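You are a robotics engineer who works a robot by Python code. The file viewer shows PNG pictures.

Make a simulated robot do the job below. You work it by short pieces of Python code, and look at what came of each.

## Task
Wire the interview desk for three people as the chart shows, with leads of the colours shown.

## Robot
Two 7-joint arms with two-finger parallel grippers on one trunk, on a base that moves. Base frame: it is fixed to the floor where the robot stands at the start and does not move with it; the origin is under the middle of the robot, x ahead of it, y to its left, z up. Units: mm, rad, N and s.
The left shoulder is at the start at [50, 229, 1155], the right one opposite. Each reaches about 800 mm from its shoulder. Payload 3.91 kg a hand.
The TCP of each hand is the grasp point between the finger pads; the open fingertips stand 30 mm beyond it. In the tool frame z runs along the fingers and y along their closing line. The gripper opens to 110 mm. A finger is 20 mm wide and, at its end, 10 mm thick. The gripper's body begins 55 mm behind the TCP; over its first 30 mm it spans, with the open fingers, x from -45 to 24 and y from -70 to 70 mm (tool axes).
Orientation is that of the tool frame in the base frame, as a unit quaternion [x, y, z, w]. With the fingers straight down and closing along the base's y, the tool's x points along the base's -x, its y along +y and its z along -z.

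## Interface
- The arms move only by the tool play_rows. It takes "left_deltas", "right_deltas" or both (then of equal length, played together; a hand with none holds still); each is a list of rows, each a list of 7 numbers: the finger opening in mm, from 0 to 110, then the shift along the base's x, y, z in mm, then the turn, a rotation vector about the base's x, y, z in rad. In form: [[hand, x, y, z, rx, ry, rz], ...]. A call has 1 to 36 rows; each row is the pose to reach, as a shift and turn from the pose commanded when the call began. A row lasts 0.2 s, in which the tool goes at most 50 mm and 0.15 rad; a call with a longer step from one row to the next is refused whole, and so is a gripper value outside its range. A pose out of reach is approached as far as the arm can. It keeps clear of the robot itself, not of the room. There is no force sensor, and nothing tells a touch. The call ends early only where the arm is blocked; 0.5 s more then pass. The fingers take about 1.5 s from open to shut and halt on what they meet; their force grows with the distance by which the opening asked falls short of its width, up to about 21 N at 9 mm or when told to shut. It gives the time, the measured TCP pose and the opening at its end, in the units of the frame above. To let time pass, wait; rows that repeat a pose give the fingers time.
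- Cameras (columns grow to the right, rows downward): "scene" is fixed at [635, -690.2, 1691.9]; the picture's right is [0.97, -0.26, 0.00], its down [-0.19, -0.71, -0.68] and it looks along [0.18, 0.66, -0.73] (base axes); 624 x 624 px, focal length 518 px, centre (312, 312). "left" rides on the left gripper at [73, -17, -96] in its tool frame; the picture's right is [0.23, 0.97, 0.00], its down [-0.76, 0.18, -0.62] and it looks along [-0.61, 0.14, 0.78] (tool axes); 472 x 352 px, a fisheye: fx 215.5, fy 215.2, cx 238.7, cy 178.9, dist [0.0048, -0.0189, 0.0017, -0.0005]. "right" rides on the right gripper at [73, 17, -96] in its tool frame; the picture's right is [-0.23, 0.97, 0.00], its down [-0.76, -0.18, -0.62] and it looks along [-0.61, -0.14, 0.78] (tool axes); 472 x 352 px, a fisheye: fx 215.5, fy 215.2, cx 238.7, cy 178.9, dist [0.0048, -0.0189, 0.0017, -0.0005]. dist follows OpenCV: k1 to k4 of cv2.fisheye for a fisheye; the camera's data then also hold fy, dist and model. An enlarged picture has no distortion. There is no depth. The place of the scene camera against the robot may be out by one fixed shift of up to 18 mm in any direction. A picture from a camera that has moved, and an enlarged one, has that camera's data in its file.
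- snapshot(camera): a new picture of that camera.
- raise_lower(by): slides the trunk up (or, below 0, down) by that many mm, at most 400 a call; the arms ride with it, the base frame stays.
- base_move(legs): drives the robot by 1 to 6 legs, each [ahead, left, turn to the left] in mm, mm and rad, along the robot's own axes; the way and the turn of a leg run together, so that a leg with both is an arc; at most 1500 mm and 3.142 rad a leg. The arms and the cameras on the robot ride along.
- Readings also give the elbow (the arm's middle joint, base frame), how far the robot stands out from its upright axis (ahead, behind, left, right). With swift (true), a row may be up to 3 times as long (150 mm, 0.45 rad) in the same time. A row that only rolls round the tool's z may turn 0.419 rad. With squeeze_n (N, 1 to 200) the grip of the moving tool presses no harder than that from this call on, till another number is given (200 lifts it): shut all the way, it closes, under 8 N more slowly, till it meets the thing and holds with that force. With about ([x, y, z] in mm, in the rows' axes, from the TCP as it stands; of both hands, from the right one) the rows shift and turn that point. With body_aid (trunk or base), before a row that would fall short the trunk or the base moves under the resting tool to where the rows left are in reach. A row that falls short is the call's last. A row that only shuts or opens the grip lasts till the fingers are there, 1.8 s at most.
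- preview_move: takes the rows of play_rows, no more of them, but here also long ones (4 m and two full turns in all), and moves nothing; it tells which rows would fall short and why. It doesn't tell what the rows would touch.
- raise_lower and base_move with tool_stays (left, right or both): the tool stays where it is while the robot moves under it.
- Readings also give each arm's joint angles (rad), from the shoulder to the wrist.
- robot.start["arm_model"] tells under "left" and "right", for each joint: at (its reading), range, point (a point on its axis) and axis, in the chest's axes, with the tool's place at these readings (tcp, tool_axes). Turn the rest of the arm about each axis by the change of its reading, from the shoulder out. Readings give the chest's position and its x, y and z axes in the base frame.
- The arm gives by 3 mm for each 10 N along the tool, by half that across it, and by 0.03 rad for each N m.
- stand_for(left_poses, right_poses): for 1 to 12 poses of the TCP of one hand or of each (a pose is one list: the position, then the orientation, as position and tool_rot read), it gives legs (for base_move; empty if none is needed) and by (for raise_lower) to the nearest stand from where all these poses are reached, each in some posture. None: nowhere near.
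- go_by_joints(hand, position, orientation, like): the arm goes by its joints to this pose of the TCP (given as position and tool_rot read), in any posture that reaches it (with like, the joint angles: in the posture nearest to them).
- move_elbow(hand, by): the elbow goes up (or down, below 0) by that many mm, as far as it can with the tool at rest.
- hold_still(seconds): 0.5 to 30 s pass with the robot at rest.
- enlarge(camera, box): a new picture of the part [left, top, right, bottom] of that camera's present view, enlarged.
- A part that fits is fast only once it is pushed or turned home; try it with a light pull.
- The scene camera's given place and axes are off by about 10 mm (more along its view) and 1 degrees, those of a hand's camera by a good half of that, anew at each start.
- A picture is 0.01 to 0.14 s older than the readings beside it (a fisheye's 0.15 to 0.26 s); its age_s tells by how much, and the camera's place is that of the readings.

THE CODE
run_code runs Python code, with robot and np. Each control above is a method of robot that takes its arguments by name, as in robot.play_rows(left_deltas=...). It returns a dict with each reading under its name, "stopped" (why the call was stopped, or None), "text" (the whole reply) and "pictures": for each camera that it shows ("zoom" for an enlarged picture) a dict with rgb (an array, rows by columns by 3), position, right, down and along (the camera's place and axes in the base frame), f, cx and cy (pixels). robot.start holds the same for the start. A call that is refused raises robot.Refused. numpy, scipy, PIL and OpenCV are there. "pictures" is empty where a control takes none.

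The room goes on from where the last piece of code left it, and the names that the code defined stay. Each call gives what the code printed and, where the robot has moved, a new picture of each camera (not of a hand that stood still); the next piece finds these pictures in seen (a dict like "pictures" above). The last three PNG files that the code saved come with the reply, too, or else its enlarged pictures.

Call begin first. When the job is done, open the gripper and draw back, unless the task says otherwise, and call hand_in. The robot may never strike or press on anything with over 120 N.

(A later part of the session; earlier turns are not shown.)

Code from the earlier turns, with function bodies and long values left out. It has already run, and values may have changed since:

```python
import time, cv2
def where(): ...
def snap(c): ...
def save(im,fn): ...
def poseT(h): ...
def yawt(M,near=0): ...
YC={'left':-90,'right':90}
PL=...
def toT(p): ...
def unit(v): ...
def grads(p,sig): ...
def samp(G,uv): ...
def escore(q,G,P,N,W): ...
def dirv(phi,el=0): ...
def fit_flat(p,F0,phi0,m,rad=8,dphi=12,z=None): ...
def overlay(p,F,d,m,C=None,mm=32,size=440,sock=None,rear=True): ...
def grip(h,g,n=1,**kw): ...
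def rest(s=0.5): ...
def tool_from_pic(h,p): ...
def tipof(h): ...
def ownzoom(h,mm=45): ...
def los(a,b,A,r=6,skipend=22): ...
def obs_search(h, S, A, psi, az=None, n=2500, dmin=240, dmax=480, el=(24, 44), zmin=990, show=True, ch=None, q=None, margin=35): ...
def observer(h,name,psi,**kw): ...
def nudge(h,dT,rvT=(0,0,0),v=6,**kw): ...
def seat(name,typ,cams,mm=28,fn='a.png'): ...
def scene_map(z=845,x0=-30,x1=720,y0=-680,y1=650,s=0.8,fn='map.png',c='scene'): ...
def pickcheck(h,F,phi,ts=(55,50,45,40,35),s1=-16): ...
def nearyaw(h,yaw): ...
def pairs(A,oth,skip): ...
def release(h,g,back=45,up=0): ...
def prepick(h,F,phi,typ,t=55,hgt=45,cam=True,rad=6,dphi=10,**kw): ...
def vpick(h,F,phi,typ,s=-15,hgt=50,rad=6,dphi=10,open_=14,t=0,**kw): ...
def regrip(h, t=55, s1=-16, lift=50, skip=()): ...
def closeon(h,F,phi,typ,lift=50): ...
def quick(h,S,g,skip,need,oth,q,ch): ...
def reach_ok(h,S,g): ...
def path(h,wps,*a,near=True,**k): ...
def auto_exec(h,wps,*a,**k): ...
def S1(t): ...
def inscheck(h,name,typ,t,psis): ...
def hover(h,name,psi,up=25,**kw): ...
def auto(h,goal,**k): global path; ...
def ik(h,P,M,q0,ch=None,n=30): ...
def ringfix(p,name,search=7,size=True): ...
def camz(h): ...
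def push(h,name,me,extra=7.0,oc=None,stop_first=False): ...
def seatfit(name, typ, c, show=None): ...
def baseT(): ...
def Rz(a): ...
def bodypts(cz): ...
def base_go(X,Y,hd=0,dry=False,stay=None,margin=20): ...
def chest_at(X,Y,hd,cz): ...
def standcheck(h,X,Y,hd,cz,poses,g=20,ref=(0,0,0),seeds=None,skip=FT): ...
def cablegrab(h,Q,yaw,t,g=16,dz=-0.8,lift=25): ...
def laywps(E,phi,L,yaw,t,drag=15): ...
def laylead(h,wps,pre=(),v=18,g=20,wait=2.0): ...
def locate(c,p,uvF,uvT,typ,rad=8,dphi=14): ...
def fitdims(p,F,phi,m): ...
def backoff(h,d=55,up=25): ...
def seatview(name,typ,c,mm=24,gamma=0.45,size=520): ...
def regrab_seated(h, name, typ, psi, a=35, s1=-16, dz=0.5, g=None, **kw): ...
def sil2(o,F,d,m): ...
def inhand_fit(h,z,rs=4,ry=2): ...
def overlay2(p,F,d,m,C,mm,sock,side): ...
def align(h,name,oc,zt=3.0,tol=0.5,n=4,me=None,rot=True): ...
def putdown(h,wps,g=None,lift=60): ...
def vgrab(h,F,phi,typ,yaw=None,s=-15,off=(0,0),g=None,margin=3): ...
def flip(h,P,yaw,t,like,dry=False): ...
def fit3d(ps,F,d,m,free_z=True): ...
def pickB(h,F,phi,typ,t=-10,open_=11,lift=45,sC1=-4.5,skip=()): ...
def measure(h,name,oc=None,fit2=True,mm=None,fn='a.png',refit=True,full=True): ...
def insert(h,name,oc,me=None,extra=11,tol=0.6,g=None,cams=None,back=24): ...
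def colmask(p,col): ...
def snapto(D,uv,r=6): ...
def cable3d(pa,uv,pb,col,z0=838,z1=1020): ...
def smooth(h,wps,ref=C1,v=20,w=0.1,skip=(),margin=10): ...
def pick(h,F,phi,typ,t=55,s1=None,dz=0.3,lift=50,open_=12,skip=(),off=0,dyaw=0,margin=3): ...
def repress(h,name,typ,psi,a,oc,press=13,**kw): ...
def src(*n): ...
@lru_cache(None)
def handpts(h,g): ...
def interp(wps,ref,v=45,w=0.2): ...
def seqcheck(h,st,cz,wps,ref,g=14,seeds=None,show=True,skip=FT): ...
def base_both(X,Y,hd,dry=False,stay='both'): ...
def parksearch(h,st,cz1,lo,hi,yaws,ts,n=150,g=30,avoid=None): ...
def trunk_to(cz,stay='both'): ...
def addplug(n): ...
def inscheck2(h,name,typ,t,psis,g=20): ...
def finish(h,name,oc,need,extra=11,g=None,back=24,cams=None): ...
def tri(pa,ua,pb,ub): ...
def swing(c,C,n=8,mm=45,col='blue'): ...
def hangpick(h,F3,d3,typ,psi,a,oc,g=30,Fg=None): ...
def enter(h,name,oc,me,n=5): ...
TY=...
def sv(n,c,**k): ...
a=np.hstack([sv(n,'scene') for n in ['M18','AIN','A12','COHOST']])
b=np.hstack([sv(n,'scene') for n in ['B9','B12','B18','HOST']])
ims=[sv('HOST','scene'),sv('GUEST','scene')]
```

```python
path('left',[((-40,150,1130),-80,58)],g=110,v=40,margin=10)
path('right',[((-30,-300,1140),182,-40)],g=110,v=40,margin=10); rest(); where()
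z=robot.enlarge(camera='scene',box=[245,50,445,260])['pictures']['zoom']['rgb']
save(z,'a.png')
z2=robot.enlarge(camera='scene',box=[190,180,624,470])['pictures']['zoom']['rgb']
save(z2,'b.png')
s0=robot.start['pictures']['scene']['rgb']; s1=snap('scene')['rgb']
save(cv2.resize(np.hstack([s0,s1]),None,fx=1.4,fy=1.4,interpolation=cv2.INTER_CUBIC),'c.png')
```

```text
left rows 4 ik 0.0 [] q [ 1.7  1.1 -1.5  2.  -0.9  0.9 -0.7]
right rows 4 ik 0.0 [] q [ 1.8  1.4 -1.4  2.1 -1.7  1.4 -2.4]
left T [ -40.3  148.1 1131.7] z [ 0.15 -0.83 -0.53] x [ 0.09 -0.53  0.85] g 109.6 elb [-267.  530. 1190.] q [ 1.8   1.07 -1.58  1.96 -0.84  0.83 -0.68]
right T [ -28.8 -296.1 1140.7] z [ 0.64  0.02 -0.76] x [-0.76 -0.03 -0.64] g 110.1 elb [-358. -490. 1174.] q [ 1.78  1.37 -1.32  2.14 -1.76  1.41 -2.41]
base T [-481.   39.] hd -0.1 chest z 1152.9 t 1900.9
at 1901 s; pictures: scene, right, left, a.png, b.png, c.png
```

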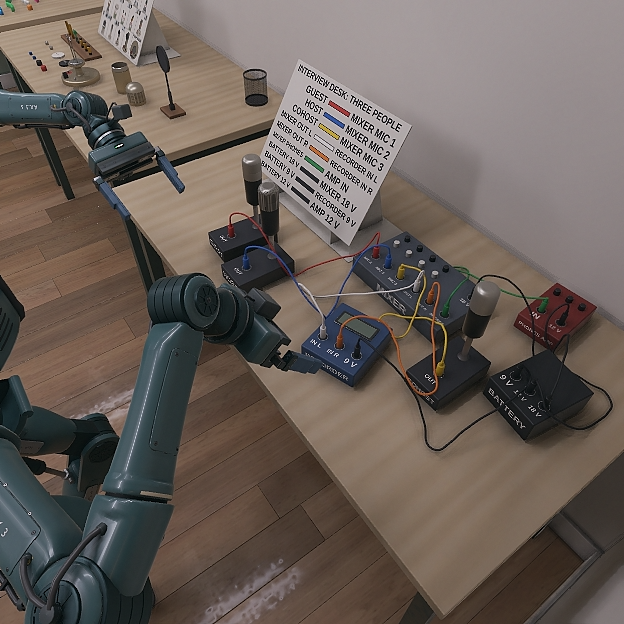

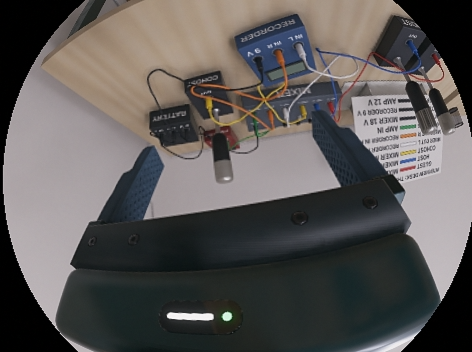

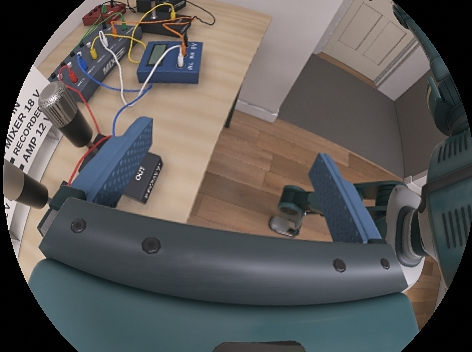

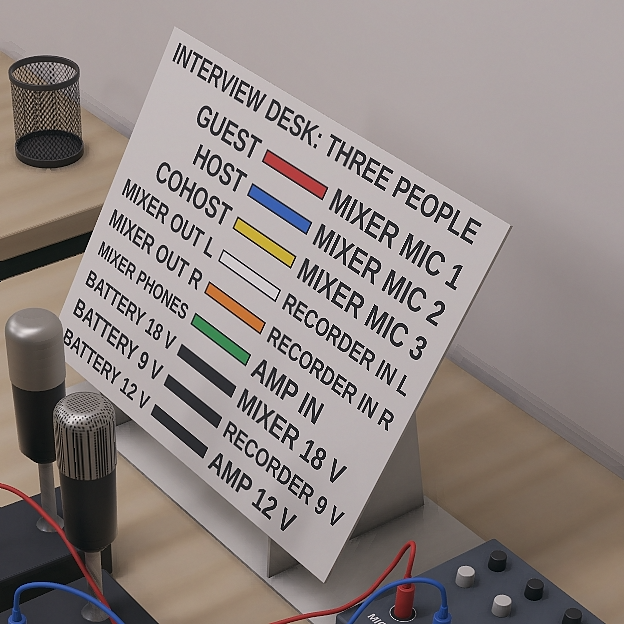

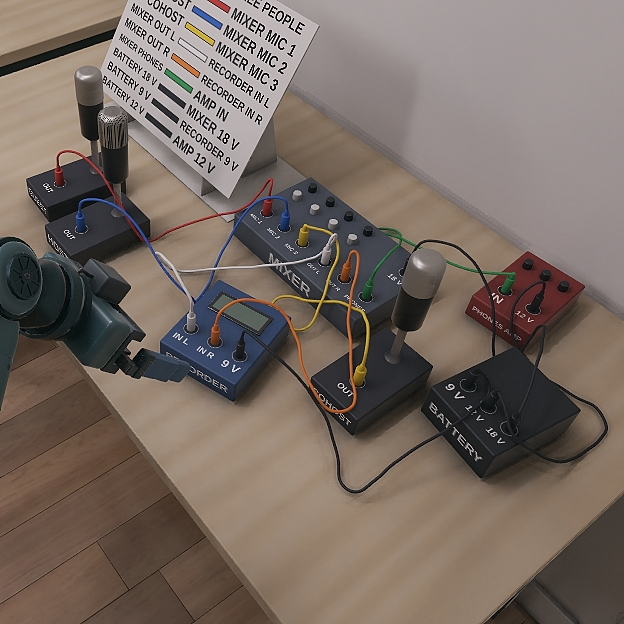

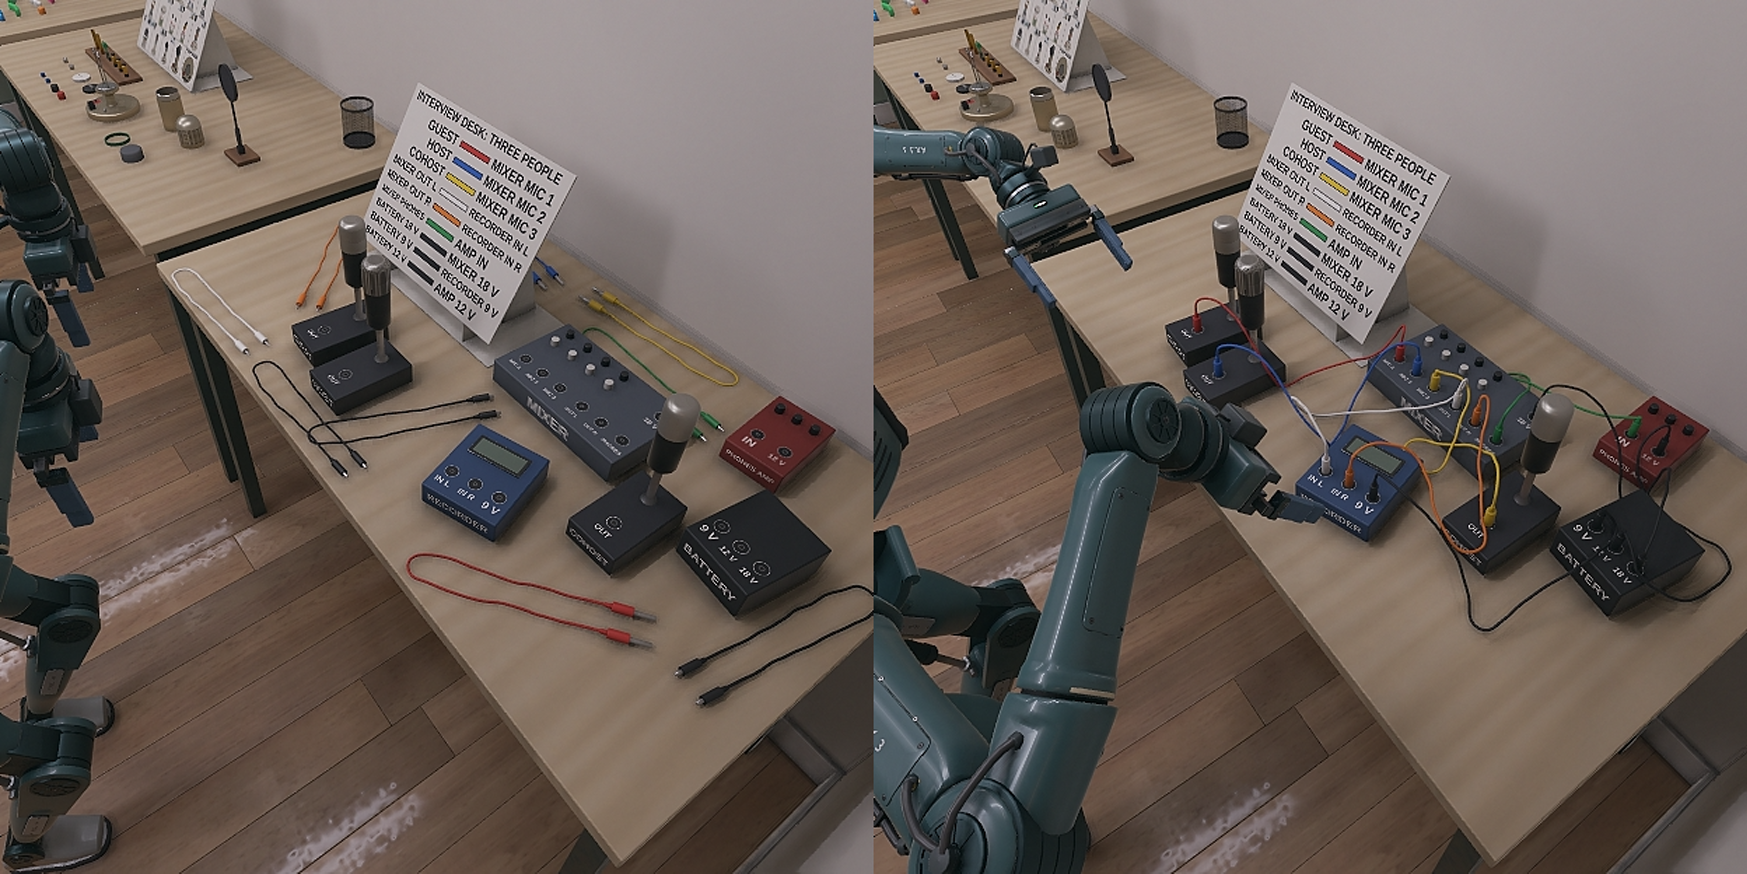

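```python
robot.hold_still(seconds=8); rest()
def en(c,box,g=0.7):
    z=robot.enlarge(camera=c,box=box)['pictures']['zoom']['rgb'].astype(float)
    return (255*np.clip(z/np.percentile(z,98),0,1)**g).astype(np.uint8)
A=[en('scene',[198,205,298,305]),en('scene',[345,225,495,375])]
B=[en('scene',[465,265,624,440]),en('scene',[335,315,555,460])]
def sq(i): return cv2.resize(i,(700,int(700*i.shape[0]/i.shape[1])),interpolation=cv2.INTER_CUBIC)
def row(L):
    L=[sq(i) for i in L]; H=max(i.shape[0] for i in L); return np.hstack([np.pad(i,((0,H-i.shape[0]),(0,0),(0,0))) for i in L])
save(row(A),'a.png'); save(row(B),'b.png')
import io,contextlib
with contextlib.redirect_stdout(io.StringIO()):
    ims=[sv(n,'scene',size=260) for n in TY]
save(np.vstack([np.hstack(ims[i:i+6]) for i in range(0,18,6)]),'c.png')
```

```text
at 1909 s; pictures: scene, a.png, b.png, c.png
```

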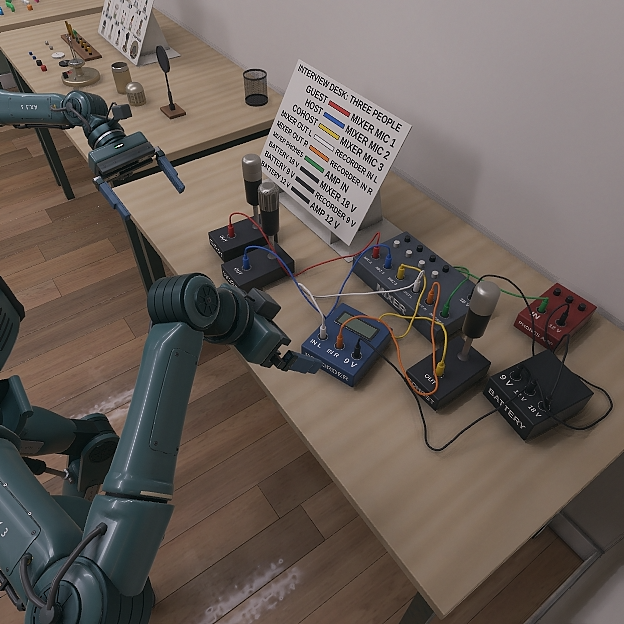

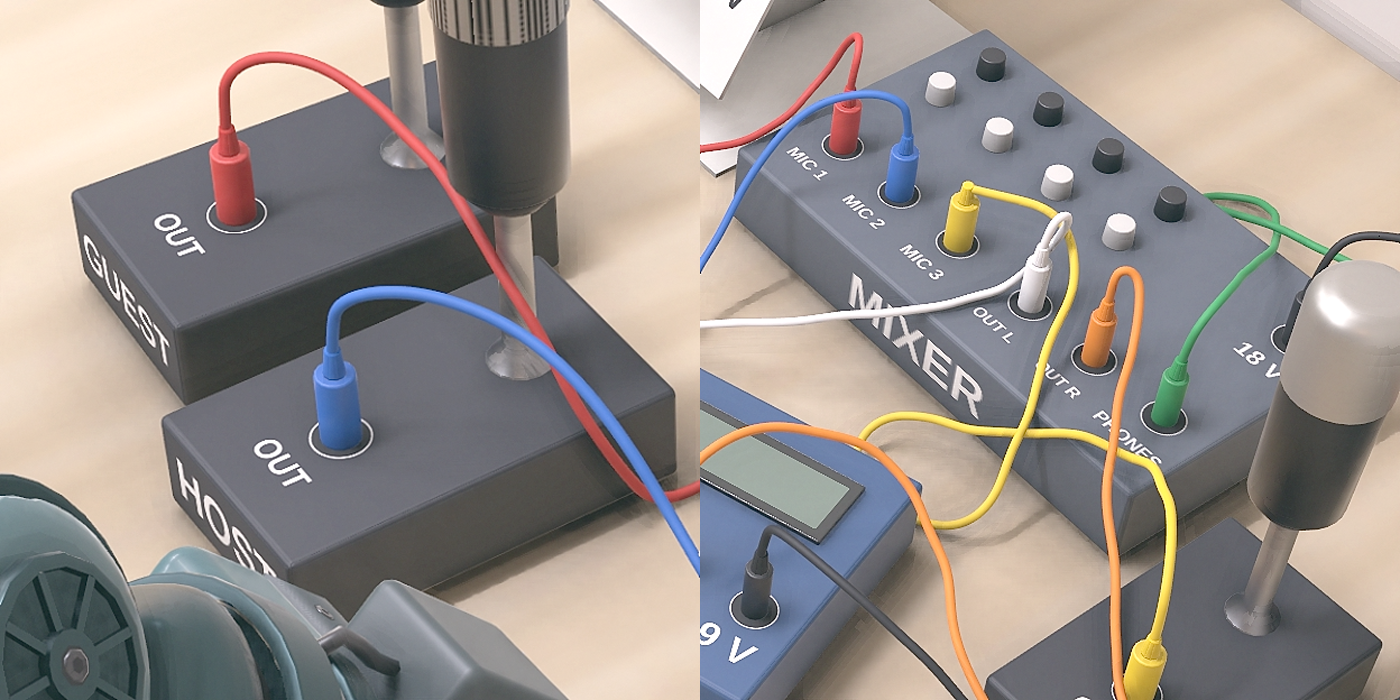

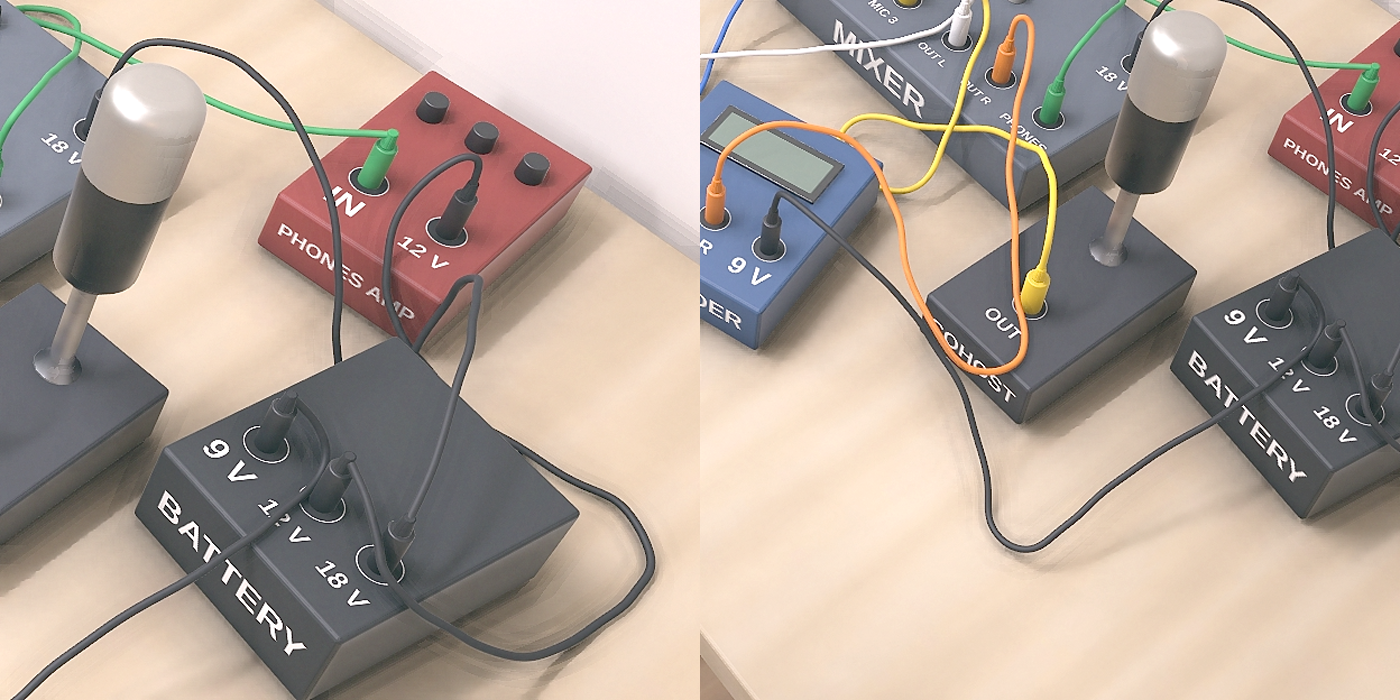

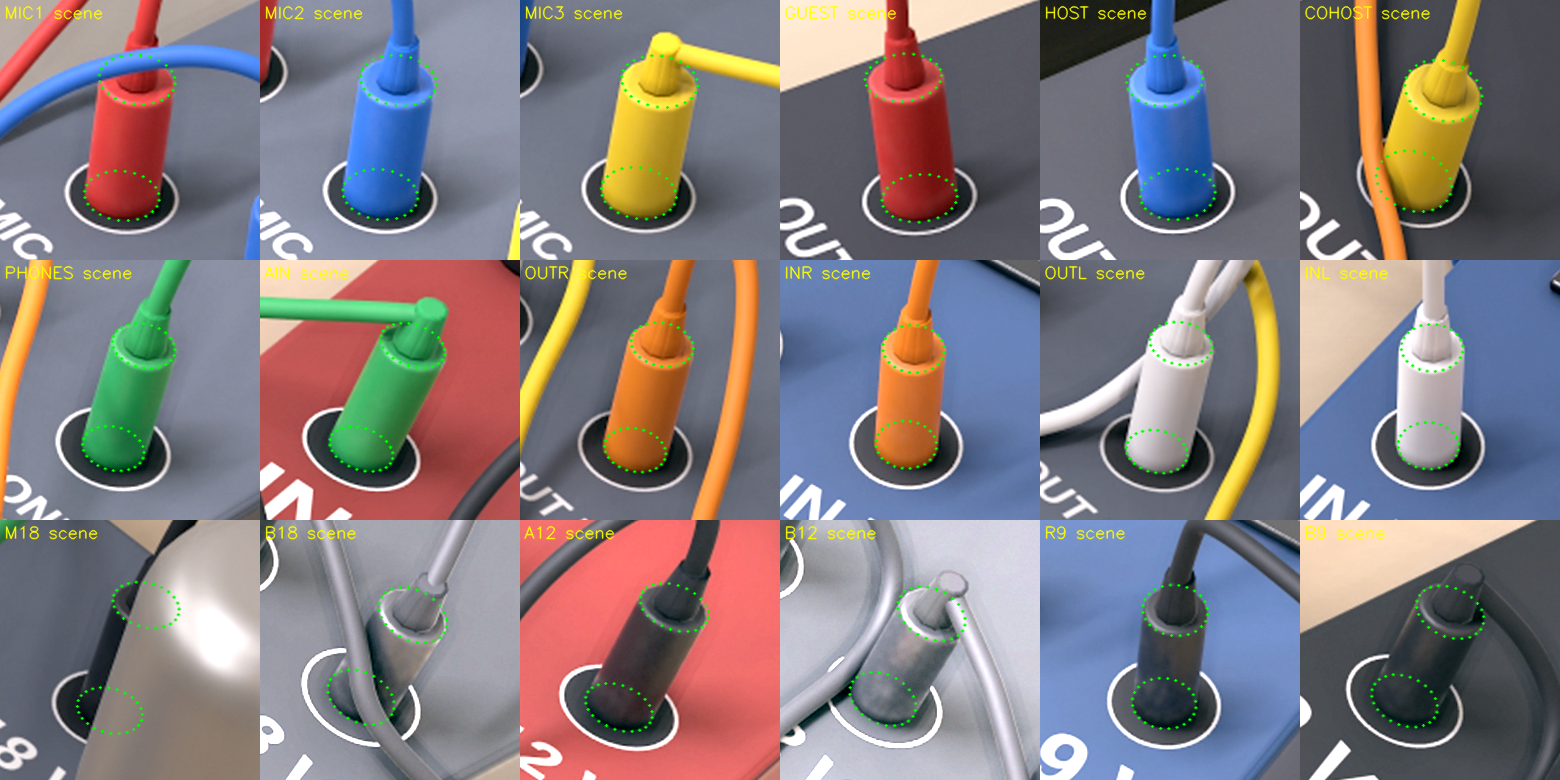

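Request:
hand_in()

```text
Handed in.
```

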